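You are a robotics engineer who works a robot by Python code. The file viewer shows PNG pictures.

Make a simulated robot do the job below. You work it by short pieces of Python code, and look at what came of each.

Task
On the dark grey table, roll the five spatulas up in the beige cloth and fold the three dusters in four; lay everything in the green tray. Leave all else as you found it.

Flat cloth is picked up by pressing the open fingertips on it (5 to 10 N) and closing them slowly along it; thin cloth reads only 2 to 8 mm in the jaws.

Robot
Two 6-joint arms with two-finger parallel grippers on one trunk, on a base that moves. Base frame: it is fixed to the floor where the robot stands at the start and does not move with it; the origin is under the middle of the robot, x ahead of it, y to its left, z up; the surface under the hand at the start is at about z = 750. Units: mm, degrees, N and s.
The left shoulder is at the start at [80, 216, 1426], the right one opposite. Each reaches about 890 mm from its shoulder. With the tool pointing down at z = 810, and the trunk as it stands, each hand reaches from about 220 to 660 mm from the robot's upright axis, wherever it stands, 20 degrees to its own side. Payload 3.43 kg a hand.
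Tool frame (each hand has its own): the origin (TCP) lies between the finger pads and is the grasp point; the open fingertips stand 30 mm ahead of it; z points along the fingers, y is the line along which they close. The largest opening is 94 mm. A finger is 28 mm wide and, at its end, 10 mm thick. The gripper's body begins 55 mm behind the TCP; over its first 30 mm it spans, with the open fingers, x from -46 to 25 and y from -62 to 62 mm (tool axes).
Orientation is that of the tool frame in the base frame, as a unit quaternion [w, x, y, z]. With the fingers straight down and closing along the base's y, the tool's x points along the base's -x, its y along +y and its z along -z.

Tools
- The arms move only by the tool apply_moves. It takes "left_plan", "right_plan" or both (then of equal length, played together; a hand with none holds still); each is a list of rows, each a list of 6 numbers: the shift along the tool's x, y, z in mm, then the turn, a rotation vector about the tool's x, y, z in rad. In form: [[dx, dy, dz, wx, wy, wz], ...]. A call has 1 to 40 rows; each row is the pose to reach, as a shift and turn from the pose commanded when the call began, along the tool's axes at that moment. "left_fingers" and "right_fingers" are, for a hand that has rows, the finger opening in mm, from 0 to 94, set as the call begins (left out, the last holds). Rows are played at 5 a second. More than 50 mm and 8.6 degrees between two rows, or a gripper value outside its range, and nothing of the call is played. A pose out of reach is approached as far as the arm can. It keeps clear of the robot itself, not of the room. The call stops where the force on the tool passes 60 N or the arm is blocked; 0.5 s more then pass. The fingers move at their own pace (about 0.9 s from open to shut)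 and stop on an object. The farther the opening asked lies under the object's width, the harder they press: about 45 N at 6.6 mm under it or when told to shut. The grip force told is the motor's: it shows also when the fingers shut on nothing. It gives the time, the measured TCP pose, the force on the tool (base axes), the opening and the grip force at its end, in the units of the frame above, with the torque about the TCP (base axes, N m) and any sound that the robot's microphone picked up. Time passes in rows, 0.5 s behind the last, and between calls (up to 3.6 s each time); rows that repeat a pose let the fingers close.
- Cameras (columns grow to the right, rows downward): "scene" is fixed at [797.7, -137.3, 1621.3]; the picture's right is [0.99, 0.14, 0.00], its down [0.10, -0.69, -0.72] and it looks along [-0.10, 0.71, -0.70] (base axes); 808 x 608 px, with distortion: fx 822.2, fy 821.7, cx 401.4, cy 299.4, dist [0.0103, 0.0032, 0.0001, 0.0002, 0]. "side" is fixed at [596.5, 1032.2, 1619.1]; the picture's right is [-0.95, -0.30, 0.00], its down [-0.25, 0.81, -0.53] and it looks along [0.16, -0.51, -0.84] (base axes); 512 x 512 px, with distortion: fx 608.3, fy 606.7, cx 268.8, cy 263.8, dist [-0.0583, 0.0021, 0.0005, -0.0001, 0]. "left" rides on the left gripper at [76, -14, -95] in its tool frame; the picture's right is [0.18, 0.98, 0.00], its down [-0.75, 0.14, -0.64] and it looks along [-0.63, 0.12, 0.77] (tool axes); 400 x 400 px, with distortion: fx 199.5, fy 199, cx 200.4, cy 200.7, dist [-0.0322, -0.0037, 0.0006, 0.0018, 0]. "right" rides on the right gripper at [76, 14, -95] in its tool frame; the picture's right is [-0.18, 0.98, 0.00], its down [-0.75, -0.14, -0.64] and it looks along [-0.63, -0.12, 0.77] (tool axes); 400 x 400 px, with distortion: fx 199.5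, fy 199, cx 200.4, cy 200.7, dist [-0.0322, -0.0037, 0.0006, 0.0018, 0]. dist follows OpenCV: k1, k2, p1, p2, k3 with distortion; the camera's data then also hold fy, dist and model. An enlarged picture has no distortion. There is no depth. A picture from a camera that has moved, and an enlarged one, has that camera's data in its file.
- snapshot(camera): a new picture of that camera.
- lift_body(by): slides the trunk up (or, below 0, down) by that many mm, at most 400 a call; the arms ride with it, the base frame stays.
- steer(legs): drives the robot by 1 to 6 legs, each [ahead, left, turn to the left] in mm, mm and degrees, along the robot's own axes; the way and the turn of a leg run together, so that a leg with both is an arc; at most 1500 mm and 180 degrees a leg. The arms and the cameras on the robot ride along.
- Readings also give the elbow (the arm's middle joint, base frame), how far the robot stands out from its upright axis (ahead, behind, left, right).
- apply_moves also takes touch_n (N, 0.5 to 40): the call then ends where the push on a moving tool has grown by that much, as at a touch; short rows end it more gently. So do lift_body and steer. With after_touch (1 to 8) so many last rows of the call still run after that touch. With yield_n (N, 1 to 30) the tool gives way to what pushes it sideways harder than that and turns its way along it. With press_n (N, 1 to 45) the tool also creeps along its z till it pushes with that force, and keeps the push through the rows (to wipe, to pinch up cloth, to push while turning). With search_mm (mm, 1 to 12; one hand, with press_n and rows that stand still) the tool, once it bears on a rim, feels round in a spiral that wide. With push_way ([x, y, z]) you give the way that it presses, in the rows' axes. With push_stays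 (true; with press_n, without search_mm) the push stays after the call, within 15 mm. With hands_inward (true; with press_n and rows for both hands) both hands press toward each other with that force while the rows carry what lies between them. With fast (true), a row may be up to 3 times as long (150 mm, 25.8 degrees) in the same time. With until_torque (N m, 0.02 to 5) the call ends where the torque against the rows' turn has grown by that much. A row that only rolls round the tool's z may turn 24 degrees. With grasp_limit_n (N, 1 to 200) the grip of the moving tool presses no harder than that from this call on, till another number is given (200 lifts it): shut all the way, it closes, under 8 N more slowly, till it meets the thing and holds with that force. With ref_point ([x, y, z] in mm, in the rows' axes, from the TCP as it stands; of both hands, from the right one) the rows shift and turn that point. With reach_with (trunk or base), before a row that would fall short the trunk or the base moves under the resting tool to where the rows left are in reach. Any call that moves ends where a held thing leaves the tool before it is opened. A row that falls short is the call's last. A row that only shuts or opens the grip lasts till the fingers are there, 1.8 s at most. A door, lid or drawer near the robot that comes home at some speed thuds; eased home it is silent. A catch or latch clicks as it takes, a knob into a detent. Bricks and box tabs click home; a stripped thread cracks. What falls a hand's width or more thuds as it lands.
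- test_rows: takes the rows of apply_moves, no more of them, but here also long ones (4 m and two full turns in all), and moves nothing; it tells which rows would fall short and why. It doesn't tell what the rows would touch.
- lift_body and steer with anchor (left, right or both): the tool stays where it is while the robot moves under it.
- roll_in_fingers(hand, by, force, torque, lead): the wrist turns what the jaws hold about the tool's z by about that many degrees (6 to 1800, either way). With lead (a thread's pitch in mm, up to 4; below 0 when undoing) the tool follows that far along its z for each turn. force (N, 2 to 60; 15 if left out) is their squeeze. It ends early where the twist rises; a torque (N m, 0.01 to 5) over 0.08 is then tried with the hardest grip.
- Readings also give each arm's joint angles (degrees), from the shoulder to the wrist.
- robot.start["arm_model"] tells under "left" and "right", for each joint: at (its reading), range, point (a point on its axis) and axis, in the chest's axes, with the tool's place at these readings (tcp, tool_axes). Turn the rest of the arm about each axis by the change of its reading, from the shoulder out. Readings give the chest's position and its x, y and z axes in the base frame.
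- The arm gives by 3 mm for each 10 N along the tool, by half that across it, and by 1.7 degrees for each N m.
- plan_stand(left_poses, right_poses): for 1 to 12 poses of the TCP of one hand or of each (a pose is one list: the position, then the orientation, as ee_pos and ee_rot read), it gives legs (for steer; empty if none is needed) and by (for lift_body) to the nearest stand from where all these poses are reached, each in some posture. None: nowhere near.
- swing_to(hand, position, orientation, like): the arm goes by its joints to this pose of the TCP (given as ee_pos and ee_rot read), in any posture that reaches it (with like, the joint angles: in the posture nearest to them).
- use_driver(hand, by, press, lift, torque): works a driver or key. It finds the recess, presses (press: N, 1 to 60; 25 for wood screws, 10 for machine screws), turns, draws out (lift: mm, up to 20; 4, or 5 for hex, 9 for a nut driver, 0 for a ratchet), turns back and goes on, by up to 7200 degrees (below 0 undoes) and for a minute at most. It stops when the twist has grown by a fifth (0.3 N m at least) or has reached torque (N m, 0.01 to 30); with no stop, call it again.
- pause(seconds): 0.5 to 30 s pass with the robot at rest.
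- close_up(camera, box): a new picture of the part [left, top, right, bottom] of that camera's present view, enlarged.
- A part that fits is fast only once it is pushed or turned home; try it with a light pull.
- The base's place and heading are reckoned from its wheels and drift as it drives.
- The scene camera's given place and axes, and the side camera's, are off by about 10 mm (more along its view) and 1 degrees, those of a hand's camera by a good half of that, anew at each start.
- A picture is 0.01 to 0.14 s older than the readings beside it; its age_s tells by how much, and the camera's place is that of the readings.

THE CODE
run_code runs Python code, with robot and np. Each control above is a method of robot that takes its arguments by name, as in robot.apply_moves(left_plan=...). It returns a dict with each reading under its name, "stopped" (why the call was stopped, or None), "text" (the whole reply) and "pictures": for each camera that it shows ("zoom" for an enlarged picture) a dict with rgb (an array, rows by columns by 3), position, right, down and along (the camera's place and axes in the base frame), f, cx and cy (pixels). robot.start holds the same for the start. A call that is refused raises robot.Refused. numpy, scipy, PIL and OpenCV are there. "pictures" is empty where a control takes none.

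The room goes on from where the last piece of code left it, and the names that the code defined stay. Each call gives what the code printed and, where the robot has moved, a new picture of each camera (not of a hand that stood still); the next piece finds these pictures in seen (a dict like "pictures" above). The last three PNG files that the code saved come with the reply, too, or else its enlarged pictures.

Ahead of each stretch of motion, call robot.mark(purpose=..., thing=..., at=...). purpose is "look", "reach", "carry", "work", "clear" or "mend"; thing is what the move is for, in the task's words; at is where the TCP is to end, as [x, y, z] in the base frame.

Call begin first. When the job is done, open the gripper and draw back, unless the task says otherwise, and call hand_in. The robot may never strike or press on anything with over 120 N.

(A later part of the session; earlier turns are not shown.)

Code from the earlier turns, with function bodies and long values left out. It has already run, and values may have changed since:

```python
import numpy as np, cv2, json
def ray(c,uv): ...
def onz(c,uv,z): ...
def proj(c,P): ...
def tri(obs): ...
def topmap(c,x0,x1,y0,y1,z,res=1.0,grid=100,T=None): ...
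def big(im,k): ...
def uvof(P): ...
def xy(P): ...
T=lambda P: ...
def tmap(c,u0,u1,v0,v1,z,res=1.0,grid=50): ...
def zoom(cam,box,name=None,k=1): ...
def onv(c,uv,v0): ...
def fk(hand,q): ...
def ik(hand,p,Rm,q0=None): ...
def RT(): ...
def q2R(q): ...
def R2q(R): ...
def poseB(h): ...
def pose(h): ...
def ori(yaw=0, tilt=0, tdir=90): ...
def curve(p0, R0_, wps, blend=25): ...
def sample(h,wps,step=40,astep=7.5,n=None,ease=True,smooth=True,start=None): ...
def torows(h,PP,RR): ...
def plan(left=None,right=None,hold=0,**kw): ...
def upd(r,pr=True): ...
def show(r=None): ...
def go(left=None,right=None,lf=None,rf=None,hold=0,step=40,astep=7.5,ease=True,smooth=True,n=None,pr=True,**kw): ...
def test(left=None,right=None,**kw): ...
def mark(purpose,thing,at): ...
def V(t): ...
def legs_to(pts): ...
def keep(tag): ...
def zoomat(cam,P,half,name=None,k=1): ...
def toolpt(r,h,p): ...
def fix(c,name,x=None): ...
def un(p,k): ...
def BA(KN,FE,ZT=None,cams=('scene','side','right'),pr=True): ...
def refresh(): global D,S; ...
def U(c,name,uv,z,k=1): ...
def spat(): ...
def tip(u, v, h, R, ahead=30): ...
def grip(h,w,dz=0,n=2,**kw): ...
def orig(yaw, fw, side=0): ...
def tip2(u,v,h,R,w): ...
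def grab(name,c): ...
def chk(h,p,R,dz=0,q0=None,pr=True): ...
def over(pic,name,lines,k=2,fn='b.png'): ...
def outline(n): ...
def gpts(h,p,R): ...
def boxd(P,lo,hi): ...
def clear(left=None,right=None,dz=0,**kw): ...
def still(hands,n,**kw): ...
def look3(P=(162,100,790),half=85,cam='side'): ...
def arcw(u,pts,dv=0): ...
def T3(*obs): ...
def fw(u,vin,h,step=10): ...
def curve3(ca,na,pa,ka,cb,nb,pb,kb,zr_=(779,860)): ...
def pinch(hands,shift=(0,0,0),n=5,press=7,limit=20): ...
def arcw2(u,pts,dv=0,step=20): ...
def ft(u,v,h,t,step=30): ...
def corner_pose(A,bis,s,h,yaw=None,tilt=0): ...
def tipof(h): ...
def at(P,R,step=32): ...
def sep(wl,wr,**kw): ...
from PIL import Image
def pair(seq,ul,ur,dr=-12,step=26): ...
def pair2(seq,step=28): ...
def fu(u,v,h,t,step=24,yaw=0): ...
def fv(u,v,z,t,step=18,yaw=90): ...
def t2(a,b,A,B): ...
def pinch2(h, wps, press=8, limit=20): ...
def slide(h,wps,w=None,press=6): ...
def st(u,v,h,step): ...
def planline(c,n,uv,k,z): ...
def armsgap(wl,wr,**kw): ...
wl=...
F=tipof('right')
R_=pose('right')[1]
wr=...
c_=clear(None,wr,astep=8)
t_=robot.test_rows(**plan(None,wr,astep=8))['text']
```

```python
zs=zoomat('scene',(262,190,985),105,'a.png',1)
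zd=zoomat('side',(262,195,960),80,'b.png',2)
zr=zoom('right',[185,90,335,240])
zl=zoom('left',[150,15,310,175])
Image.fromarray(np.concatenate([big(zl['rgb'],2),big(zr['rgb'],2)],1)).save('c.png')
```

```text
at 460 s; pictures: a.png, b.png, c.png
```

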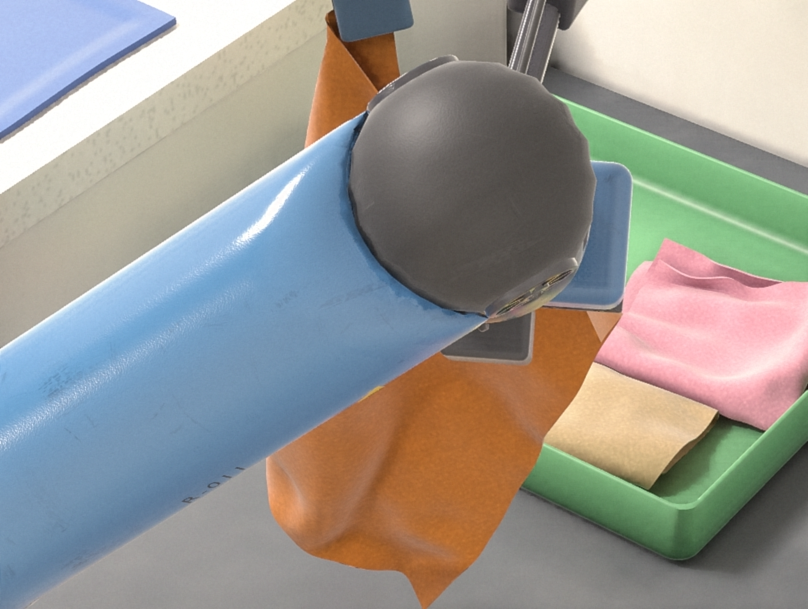

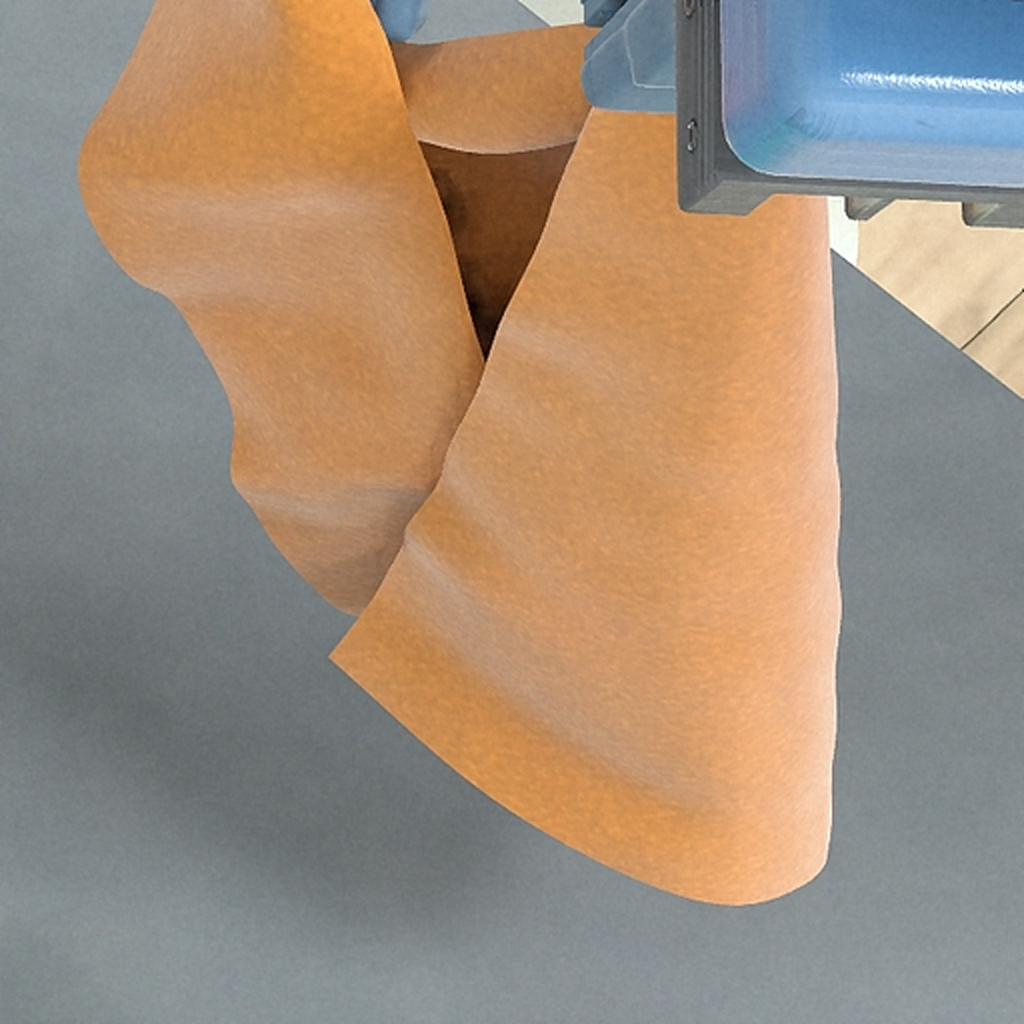

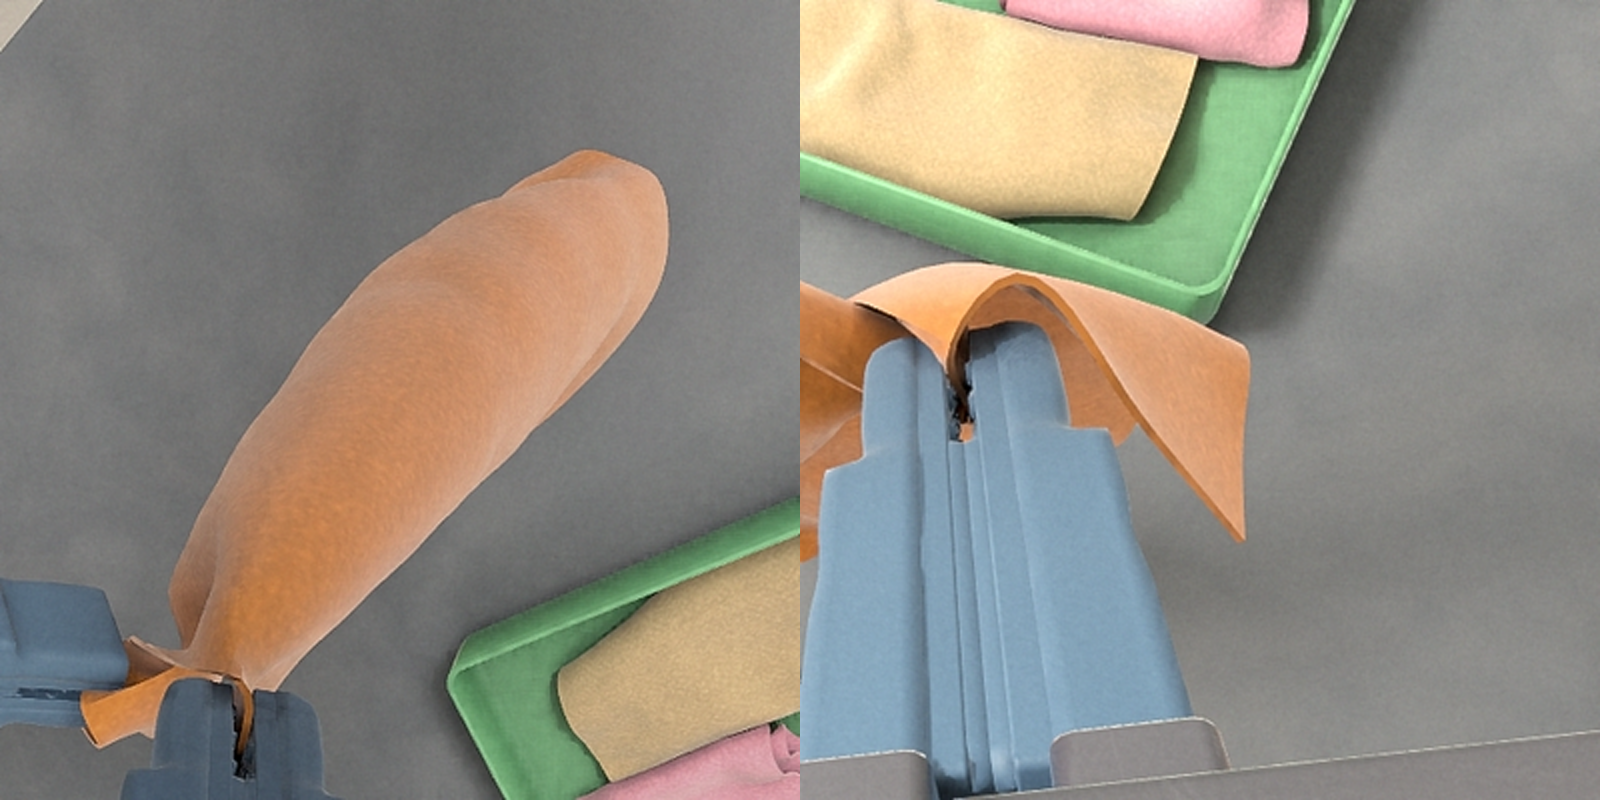

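```python
wr=[at(F-R_[:,2]*4,R_,1.6),at(F-R_[:,2]*45+[0,0,-8],ori(-143,48,124),22),at((372,125,1025),ori(-88,48,126),36),at((380,115,975),ori(-35,49,129),36),at((378,112,930),ori(18,52,130),36)]
c_=clear(None,wr,astep=8)
t_=robot.test_rows(**plan(None,wr,astep=8))['text'];print(t_[:400])
if 'every row' in t_ and c_['arms']>30:
    mark('reach','orange duster',(300,165,950))
    r=go(None,wr,rf=24,astep=8)
```

```text
{'right ik': 0, 'right j6': -111, 'right j7': 125, 'right table': 152, 'arms': 64}
every row is in reach
t 466.1 stopped None chest z 1424.9
  left [ 243.3  193.7 1148.5] z [0.33, -0.14, -0.93] y [-0.65, 0.68, -0.33] F [ 1.9  1.4 -0.1] w 1.7 g 45.1 q [-44.5, 50.7, 0.0, 67.3, 20.3, -108.6, 8.5] elb [ -34.8   11.8 1224. ]
  right [392.8  94.5 947.5] z [-0.51, 0.6, -0.61] y [-0.86, -0.42, 0.3] F [-0.5  0.2  0.3] w 23.8 g 0.0 q [60.0, 1.1, 0.0, 97.3, 53.1, -103.7, -68.0] elb [ 218.4 -186.1 1063. ]
at 466 s; pictures: scene, right, side
```

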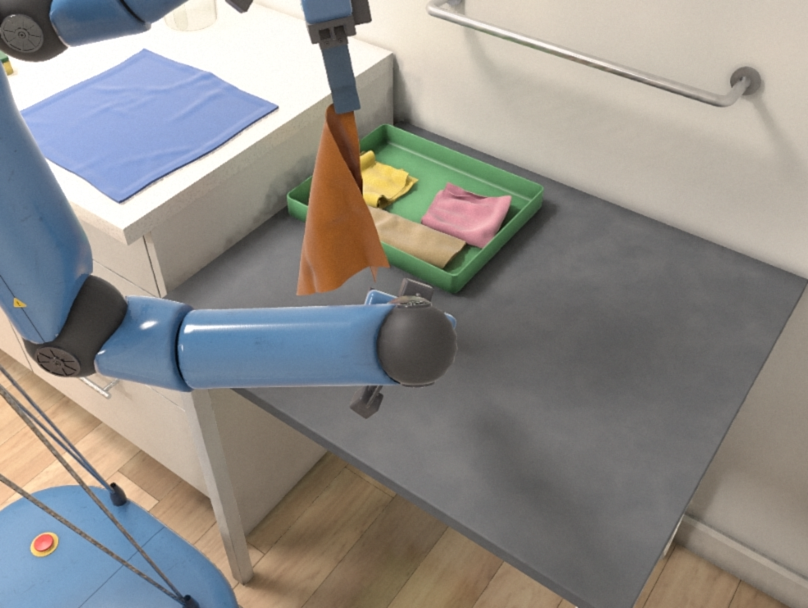

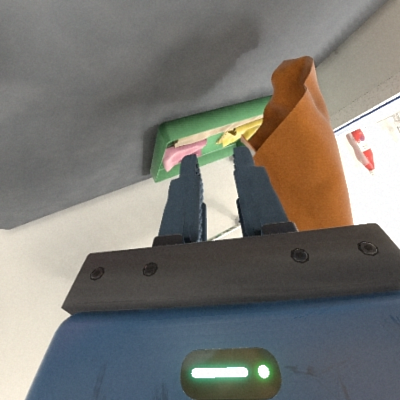

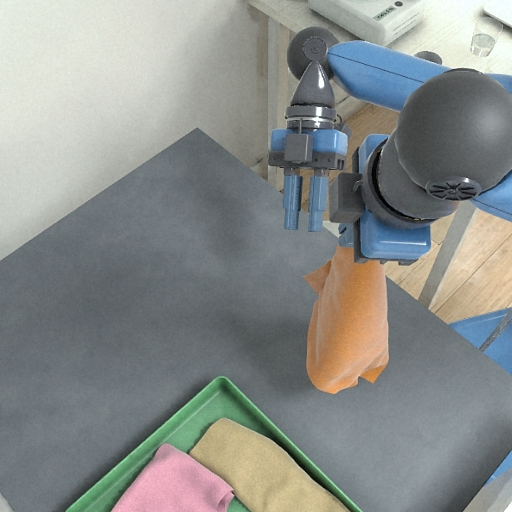

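```python
zs=zoomat('scene',(275,190,935),70,'a.png',1)
zd=zoomat('side',(280,195,930),70,'b.png',2)
zr=zoom('right',[200,50,360,210])
zl=zoom('left',[140,15,300,175])
Image.fromarray(np.concatenate([big(zl['rgb'],2),big(zr['rgb'],2)],1)).save('c.png')
```

```text
at 467 s; pictures: a.png, b.png, c.png
```

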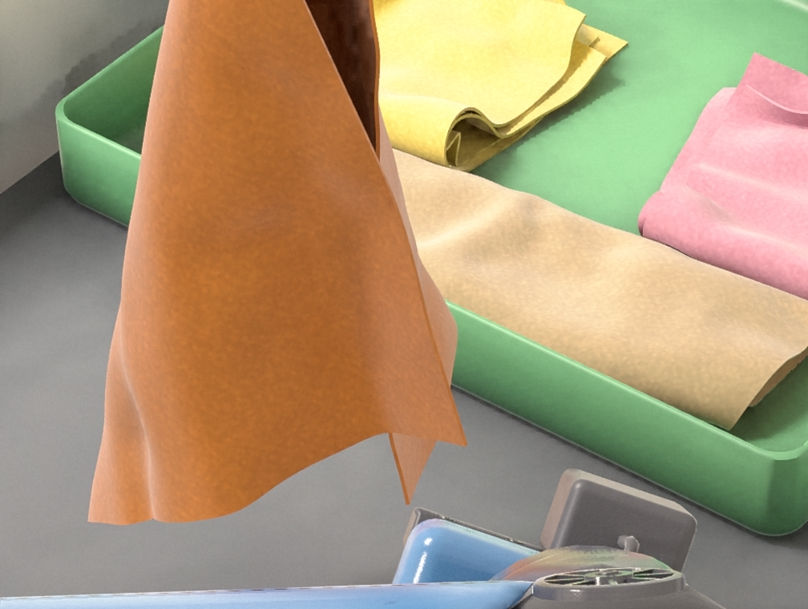

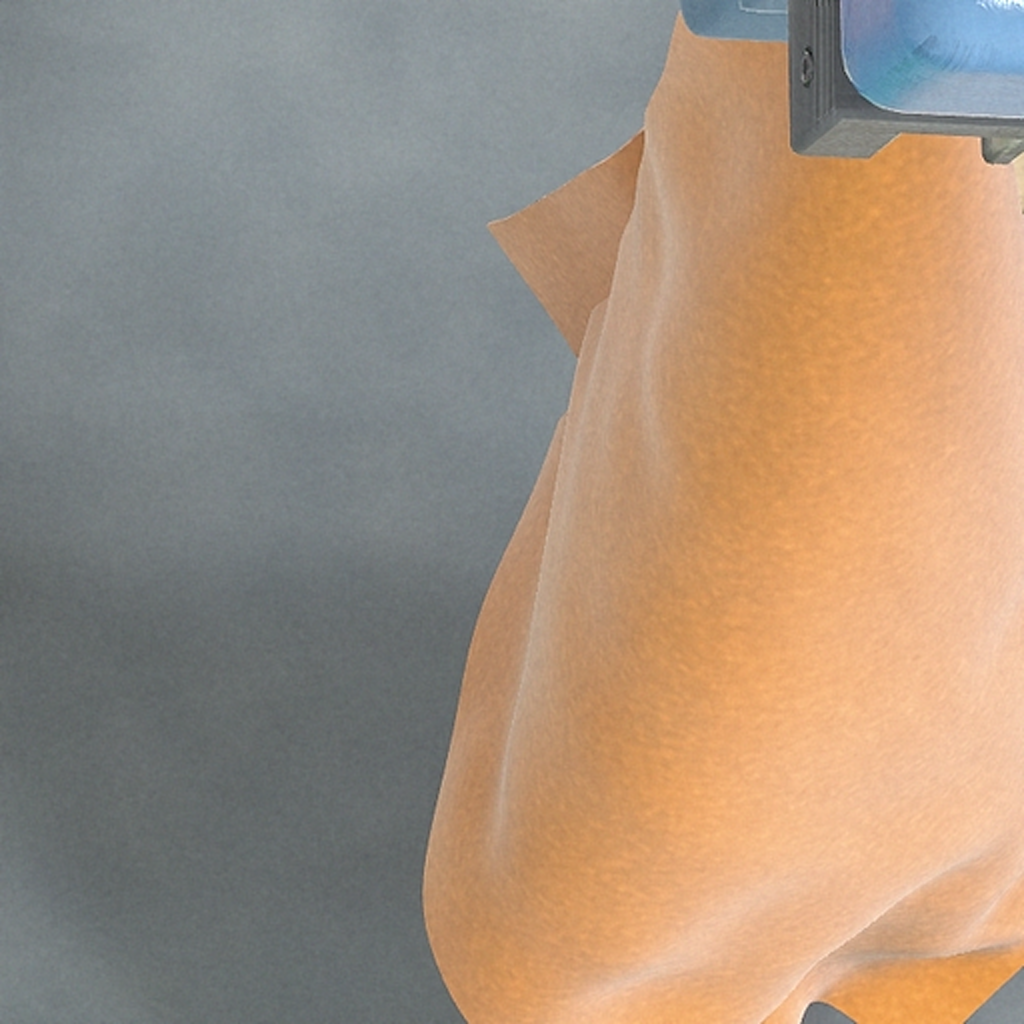

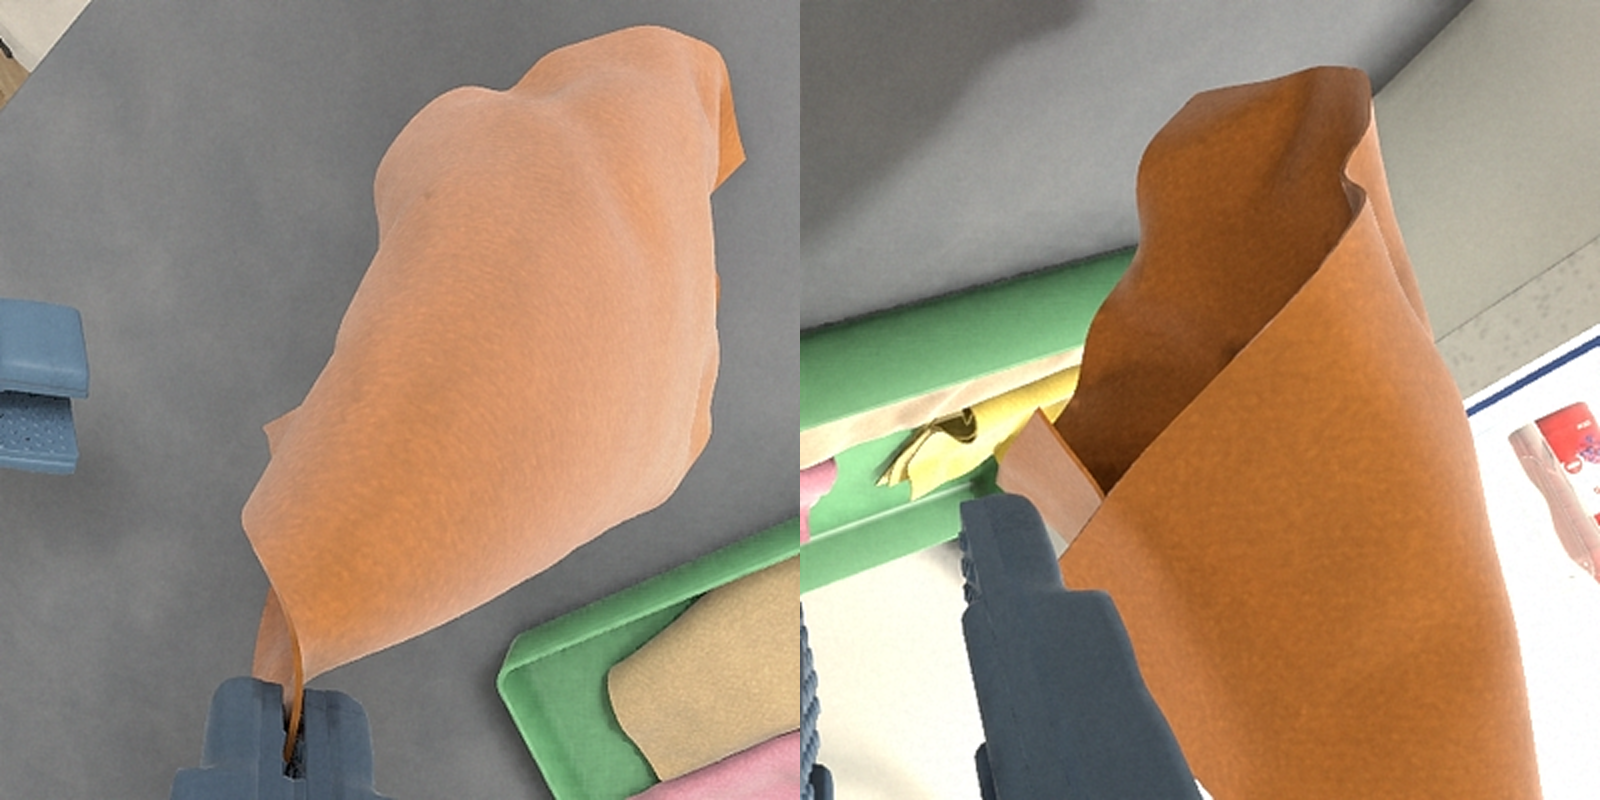

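```python
O1=T3((zs,'scene',(466,444),1),(zd,'side',(488,225),2));print('O1',O1);O1=O1[0]
print('B',T3((zs,'scene',(408,503),1),(zr,'right',(238,408),2)))
print('up');curve3(zd,'side',[(488,225),(530,205),(580,175),(642,132)],2,zs,'scene',[(466,444),(452,395),(435,335),(418,275),(400,215)],1,zr_=(880,1050))
print('low');curve3(zd,'side',[(488,225),(515,265),(545,310),(578,357)],2,zs,'scene',[(466,444),(440,440),(415,435),(385,433),(350,443),(300,470)],1,zr_=(880,1050))
print('low2');curve3(zs,'scene',[(385,433),(350,443),(300,470),(250,505)],1,zr,'right',[(262,555),(305,497),(360,435),(440,352),(510,275),(565,200)],2,zr_=(850,1050))
```

```text
O1 (array([322.5, 155.8, 930.8]), [0.0, 0.0])
B (array([298.1, 158.7, 891.9]), [0.1, 0.1])
up
(488, 225) [322.5 155.9 931. ] 0.2
(530, 205) [310.7 160.  956. ] 0.2
(580, 175) [298.5 164.  984. ] 0.2
(642, 132) [291.7 158.1 998.2] 22.0
low
(488, 225) [322.6 155.8 930.8] 0.4
(515, 265) [314.8 156.7 927.2] 0.1
(545, 310) [306.2 157.8 923.2] 0.2
(578, 357) [297.  158.7 919. ] 0.3
low2
(385, 433) [290.3 159.1 915.5] 0.2
(350, 443) [281.5 153.5 911. ] 0.2
(300, 470) [273.3 139.8 906. ] 0.3
(250, 505) [267.6 123.2 901.5] 0.3
at 467 s; pictures: none, as the robot has not moved
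```

```python
az=160;Rg=ori(az-90,56,az);dv=np.array([np.cos(np.radians(az)),np.sin(np.radians(az)),0]);nv=np.array([-dv[1],dv[0],0])
G=O1+dv*16+nv*2+[0,0,-4]
wr=[at(G-dv*42,Rg,26)]
c_=clear(None,wr+[at(G,Rg)]);t_=robot.test_rows(**plan(None,wr+[at(G,Rg)]))['text'];print(t_[:300])
if 'every row' in t_:
    mark('reach','orange duster',at(G,Rg)[0])
    r=go(None,wr)
```

```text
{'right ik': np.float64(3.9), 'right j6': -115, 'right j7': 106, 'right table': 129, 'arms': 145}
right hand would fall short: row 7 (row 7: joint 5 at its end (1 is at the shoulder); short by 3.0 mm and 3.0 degrees; another posture of the arm reaches the last pose; with reach_with the robot looks for a place from which the rows are in reach)
at 467 s; pictures: scene, side
```

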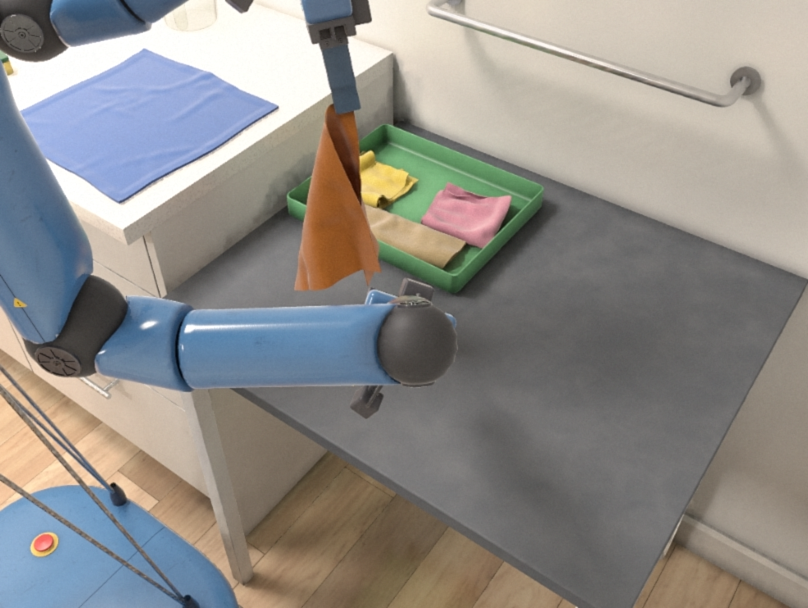

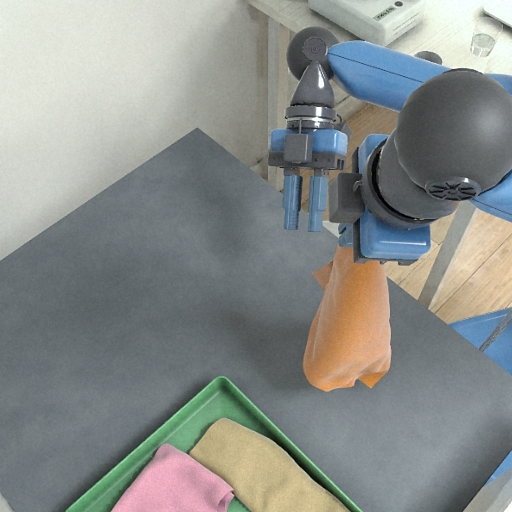

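```python
zs=zoomat('scene',(320,155,935),35,'a.png',1)
zd=zoomat('side',(320,155,935),35,'b.png',2)
zr=zoom('right',[160,90,280,210],'c.png',2)
```

```text
at 467 s; pictures: a.png, b.png, c.png
```

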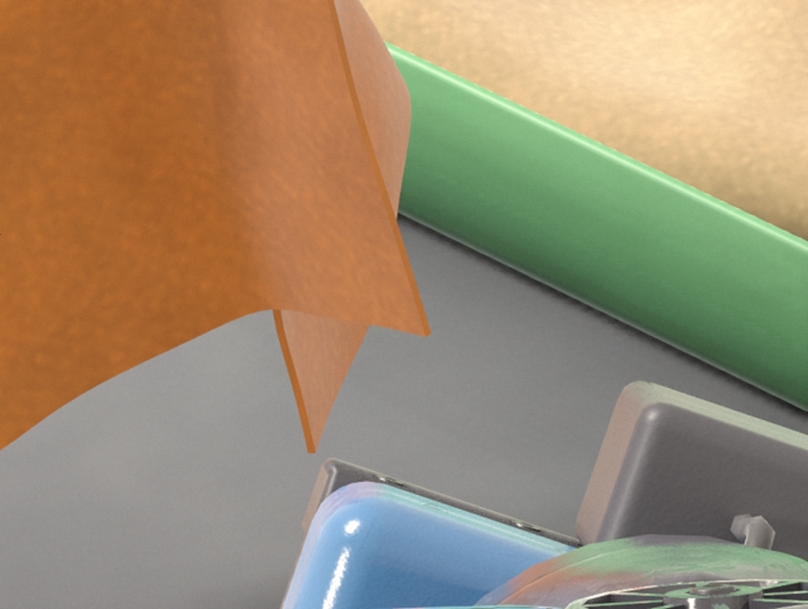

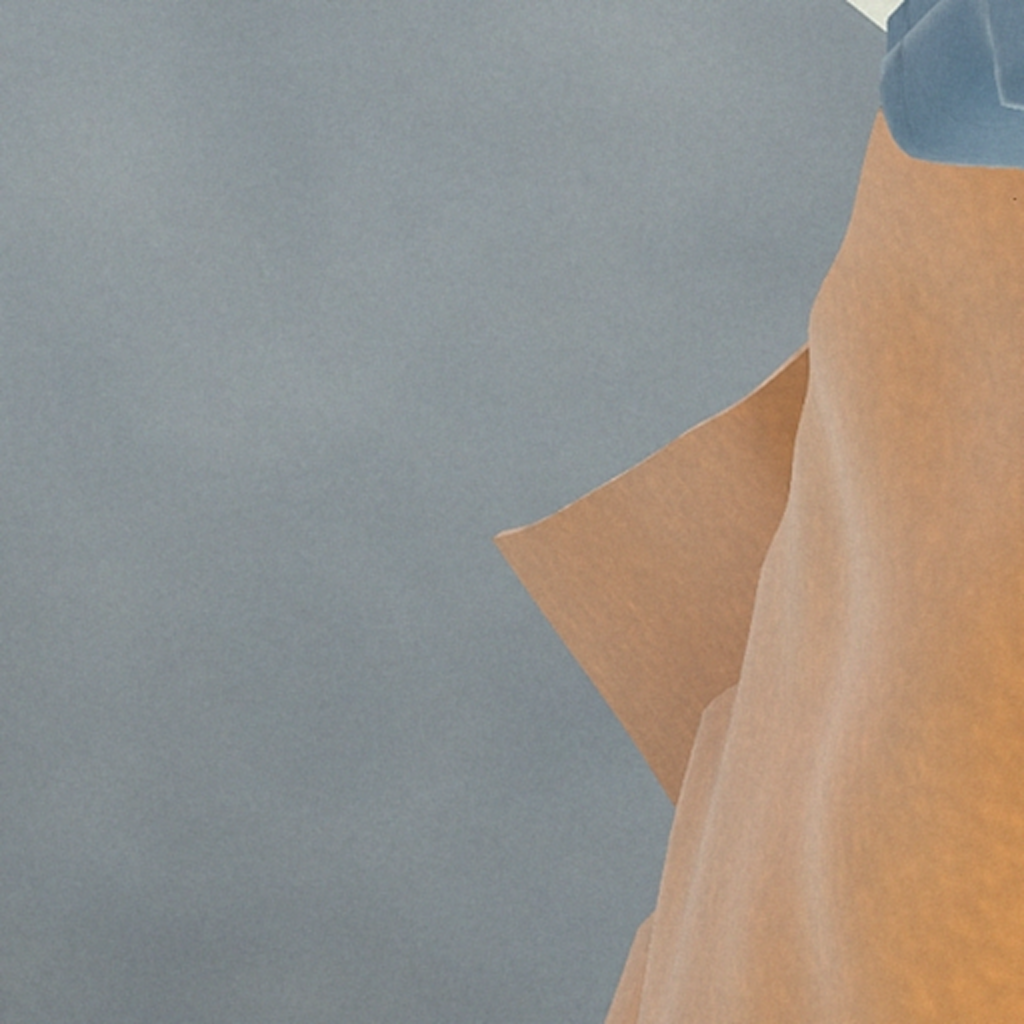

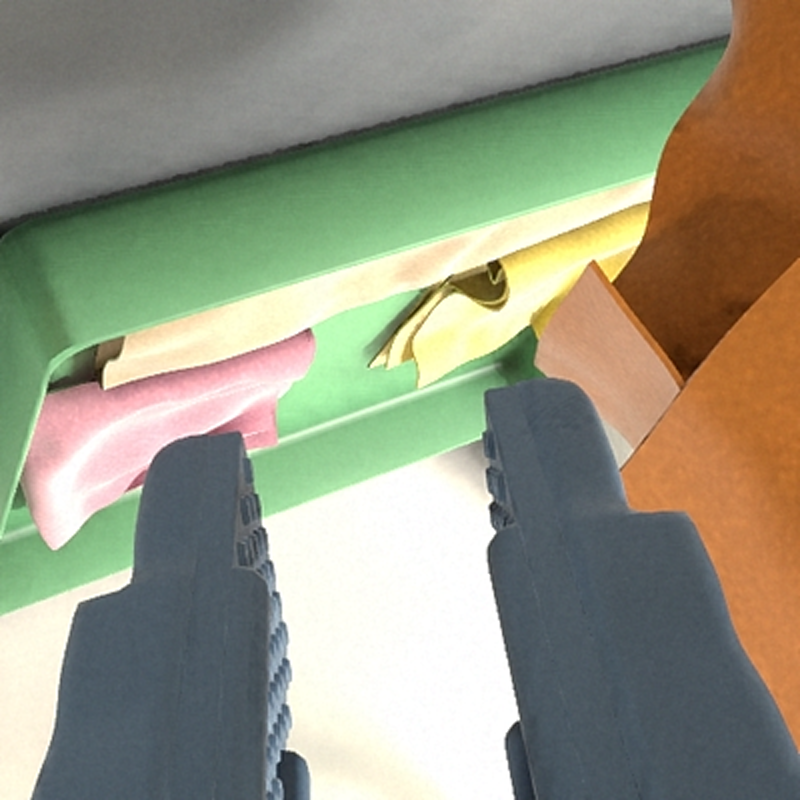

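```python
az=148;Rg=ori(az-90,52,az);dv=np.array([np.cos(np.radians(az)),np.sin(np.radians(az)),0]);nv=np.array([-dv[1],dv[0],0])
G=O1+dv*15+nv*4+[0,0,-4]
wr=[at(G-dv*42,Rg,26)]
c_=clear(None,wr+[at(G,Rg)]);t_=robot.test_rows(**plan(None,wr+[at(G,Rg)]))['text'];print(t_[:300])
if 'every row' in t_:
    mark('reach','orange duster',at(G,Rg)[0])
    r=go(None,wr,rf=28)
    zs=zoomat('scene',(320,155,935),35,'a.png',1)
    zd=zoomat('side',(320,155,935),35,'b.png',2)
    zr=zoom('right',[160,90,280,210],'c.png',2)
```

```text
{'right ik': 0, 'right j6': -110, 'right j7': 97, 'right table': 139, 'arms': 138}
every row is in reach
t 468.5 stopped None chest z 1424.9
  left [ 243.5  194.  1148.3] z [0.33, -0.14, -0.94] y [-0.65, 0.68, -0.33] F [ 1.8  1.3 -0.1] w 1.7 g 45.3 q [-44.5, 50.7, 0.0, 67.3, 20.3, -108.6, 8.5] elb [ -34.8   11.8 1224. ]
  right [363.5 125.7 945. ] z [-0.67, 0.42, -0.62] y [-0.53, -0.85, -0.0] F [-1.6 -1.  -1.6] w 28.1 g 0.1 q [51.7, 7.5, 0.0, 89.3, 52.0, -110.1, -97.4] elb [ 246.6 -156.6 1071. ]
at 469 s; pictures: scene, right, side, a.png, b.png, c.png
```

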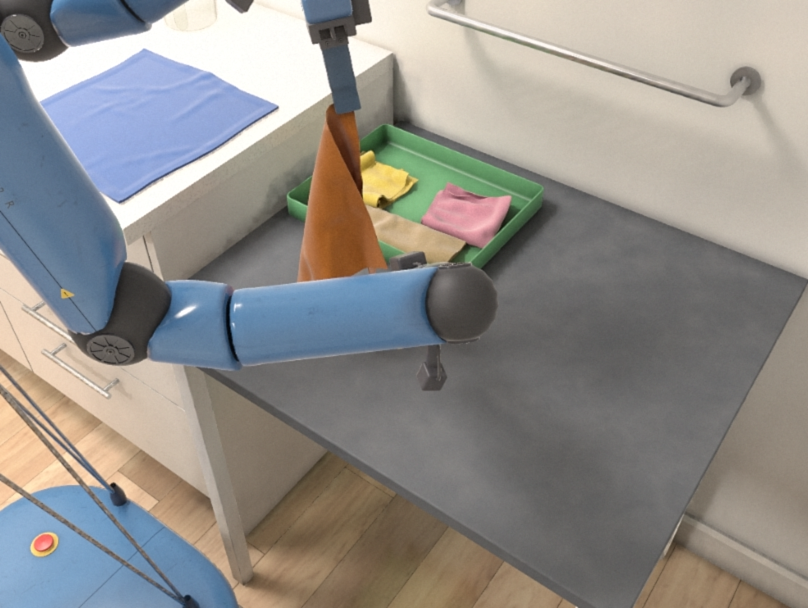

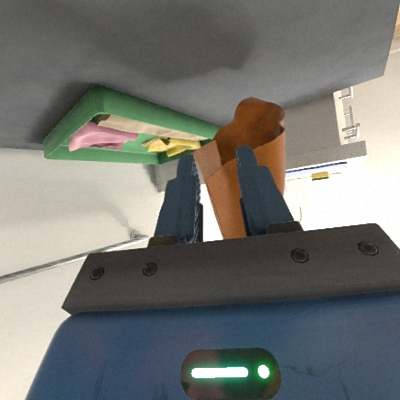

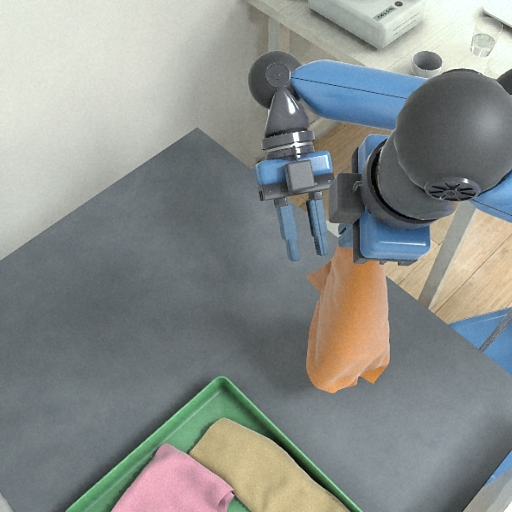

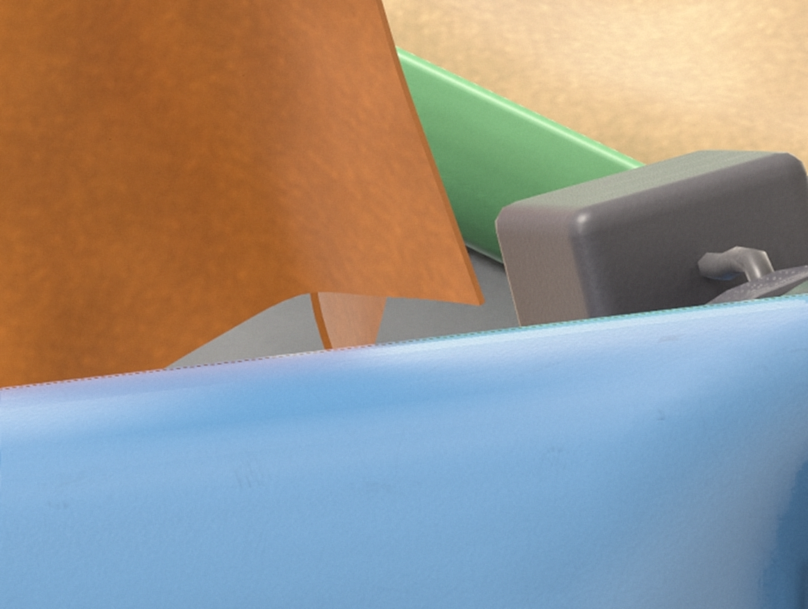

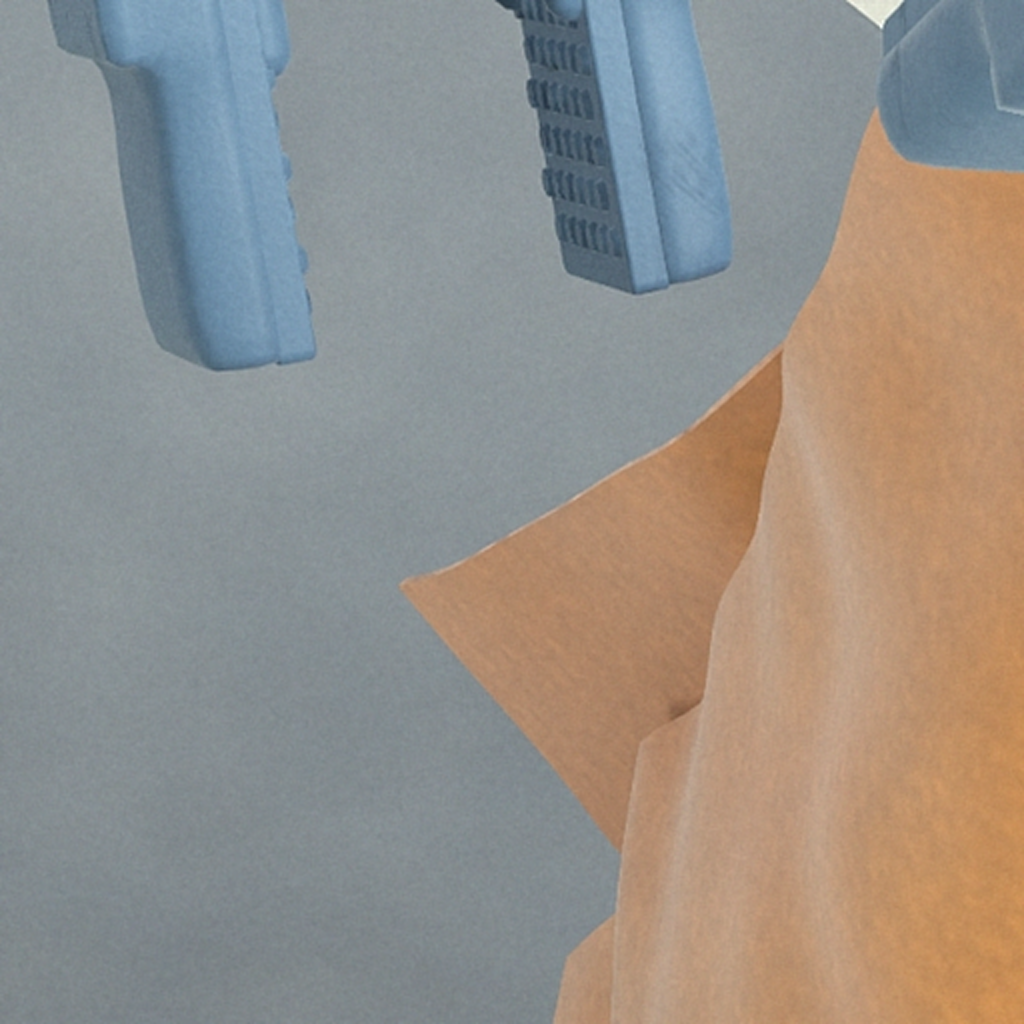

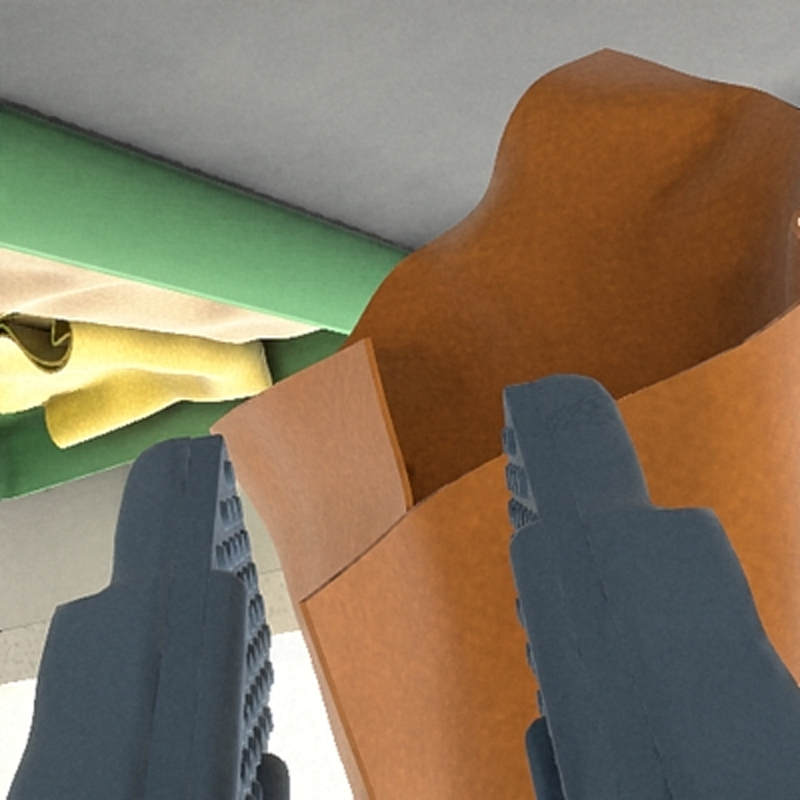

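```python
Oa=T3((zs,'scene',(482,303),1),(zd,'side',(401,585),2),(zr,'right',(301,601),2));print(Oa)
F=tipof('right');print(Rg.T@(Oa[0]-F),Rg.T@(O1-F))
zs=zoomat('scene',(320,155,935),35,'a.png',1)
zd=zoomat('side',(320,155,935),35)
zr=zoom('right',[160,90,280,210],'c.png',2)
```

```text
(array([325. , 165. , 930.7]), [0.3, 0.2, 0.5])
[-21.6 -12.9  21. ] [-20.   -3.8  18.7]
at 469 s; pictures: a.png, c.png
```

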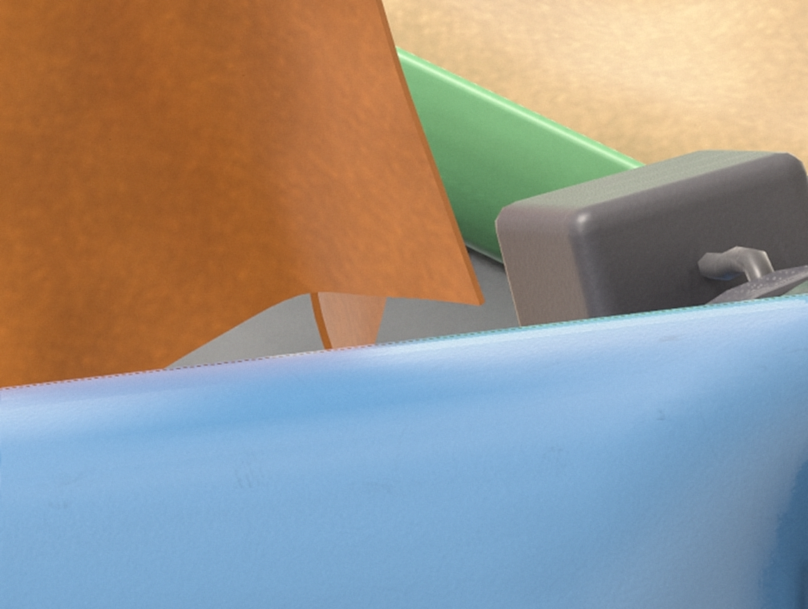

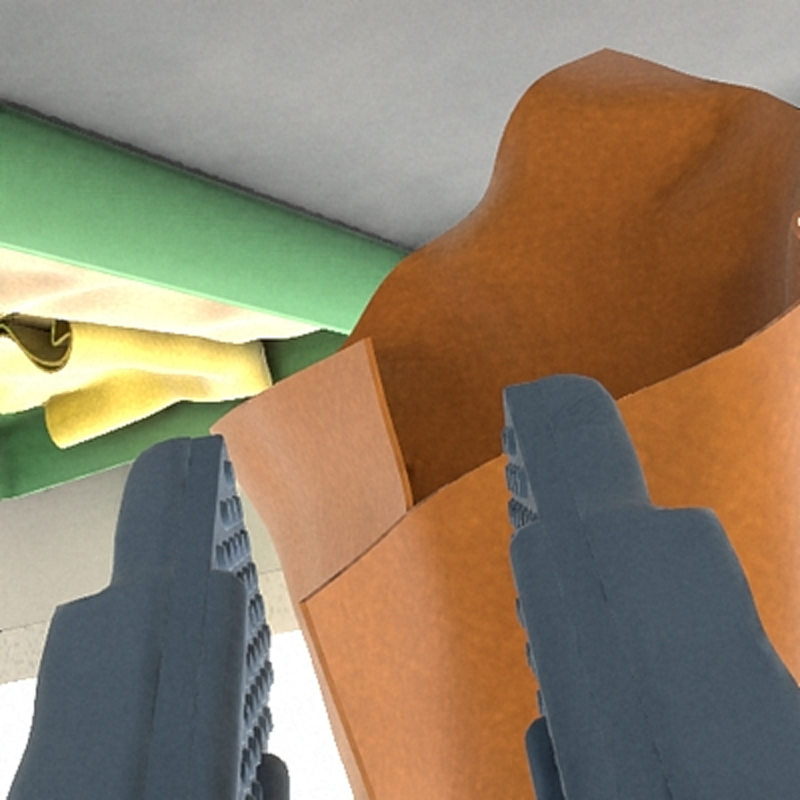

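```python
yv=Rg[:,1];G2=G-yv*8
r=go(None,[at(G2-dv*28,Rg,12),at(G2,Rg,12)])
zr0=zoom('right',[160,90,280,210],'a.png',2)
zd=zoomat('side',(320,160,935),35,'b.png',2)
```

```text
t 469.8 stopped None chest z 1424.9
  left [ 243.2  193.9 1148.5] z [0.33, -0.14, -0.93] y [-0.65, 0.68, -0.33] F [ 1.9  1.4 -0.1] w 1.7 g 45.0 q [-44.5, 50.7, 0.0, 67.3, 20.3, -108.6, 8.5] elb [ -34.8   11.8 1224. ]
  right [332.4 154.7 945.2] z [-0.67, 0.42, -0.62] y [-0.53, -0.85, -0.0] F [-0.8 -1.9  2.4] w 28.1 g 0.1 q [45.6, 6.8, 0.0, 90.3, 52.5, -105.4, -93.2] elb [ 237.5 -152.5 1070. ]
at 470 s; pictures: scene, right, side, a.png, b.png
```

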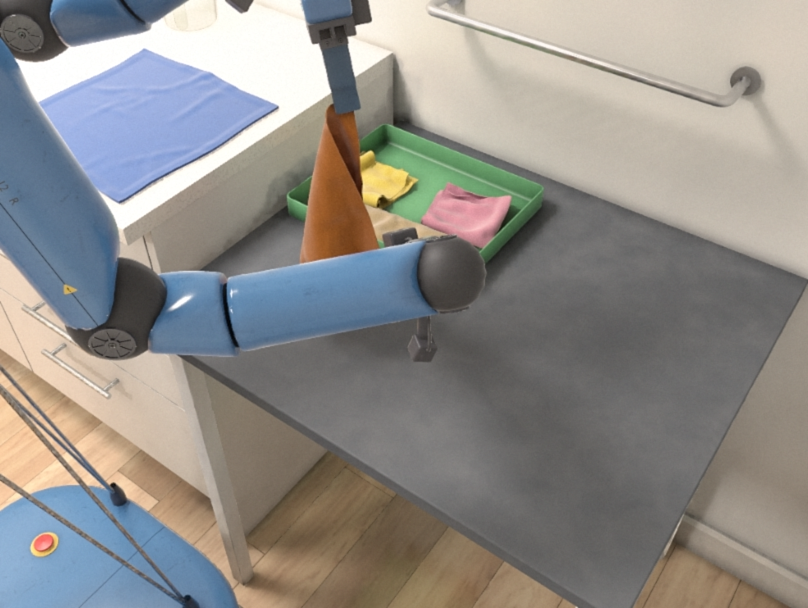

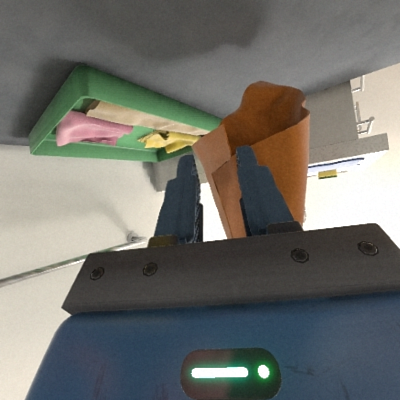

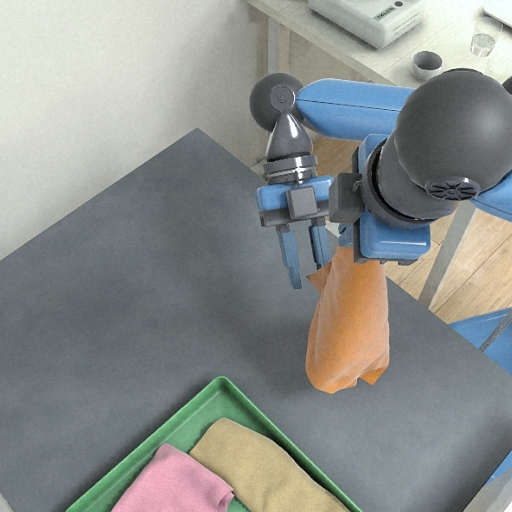

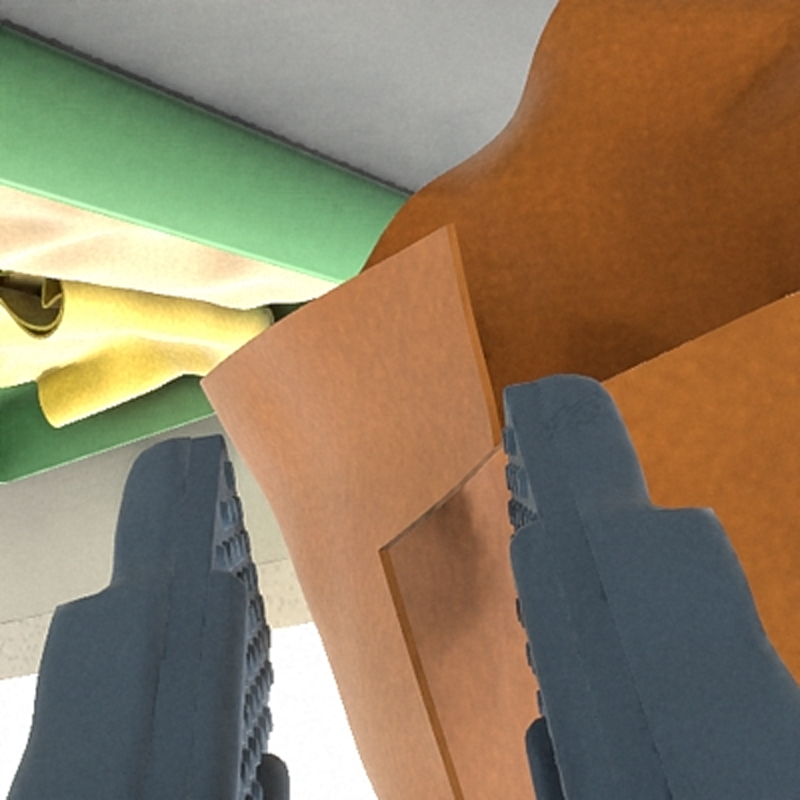

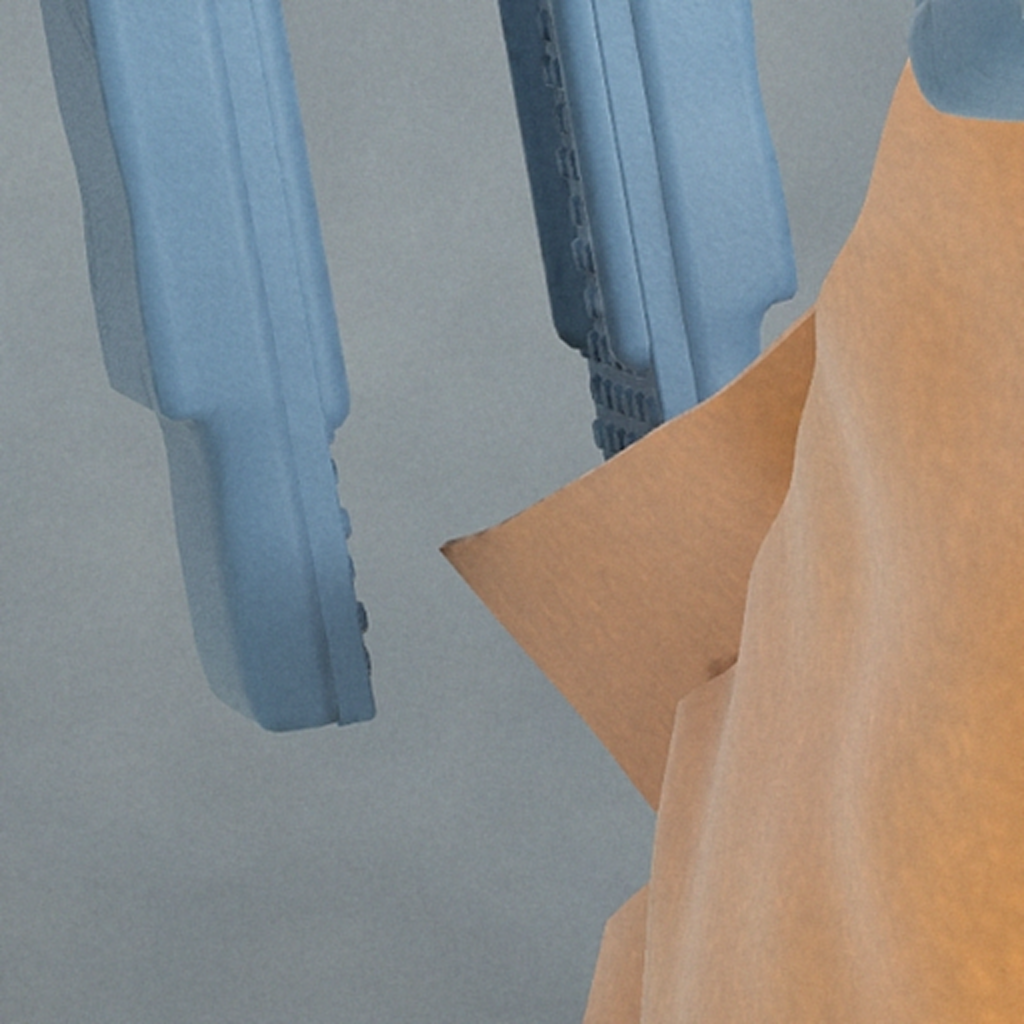

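```python
r=go(None,[at(G2+dv*4+yv*5,Rg,2.2)],rf=0,grasp_limit_n=40,ease=False,hold=4)
zr0=zoom('right',[160,90,280,210],'a.png',2)
zd=zoomat('side',(320,160,935),35,'b.png',2)
```

```text
t 472.3 stopped None chest z 1424.9
  left [ 243.4  193.8 1148.5] z [0.33, -0.14, -0.93] y [-0.65, 0.68, -0.33] F [ 1.9  1.4 -0.1] w 1.7 g 45.0 q [-44.5, 50.7, 0.0, 67.3, 20.3, -108.6, 8.5] elb [ -34.8   11.8 1224. ]
  right [325.7 152.4 945.8] z [-0.67, 0.42, -0.61] y [-0.53, -0.85, -0.0] F [-1.5 -1.6  0.6] w 1.7 g 44.8 q [45.2, 5.9, 0.0, 91.4, 52.6, -105.6, -92.9] elb [ 233.6 -155.8 1068. ]
at 472 s; pictures: scene, right, side, a.png, b.png
```

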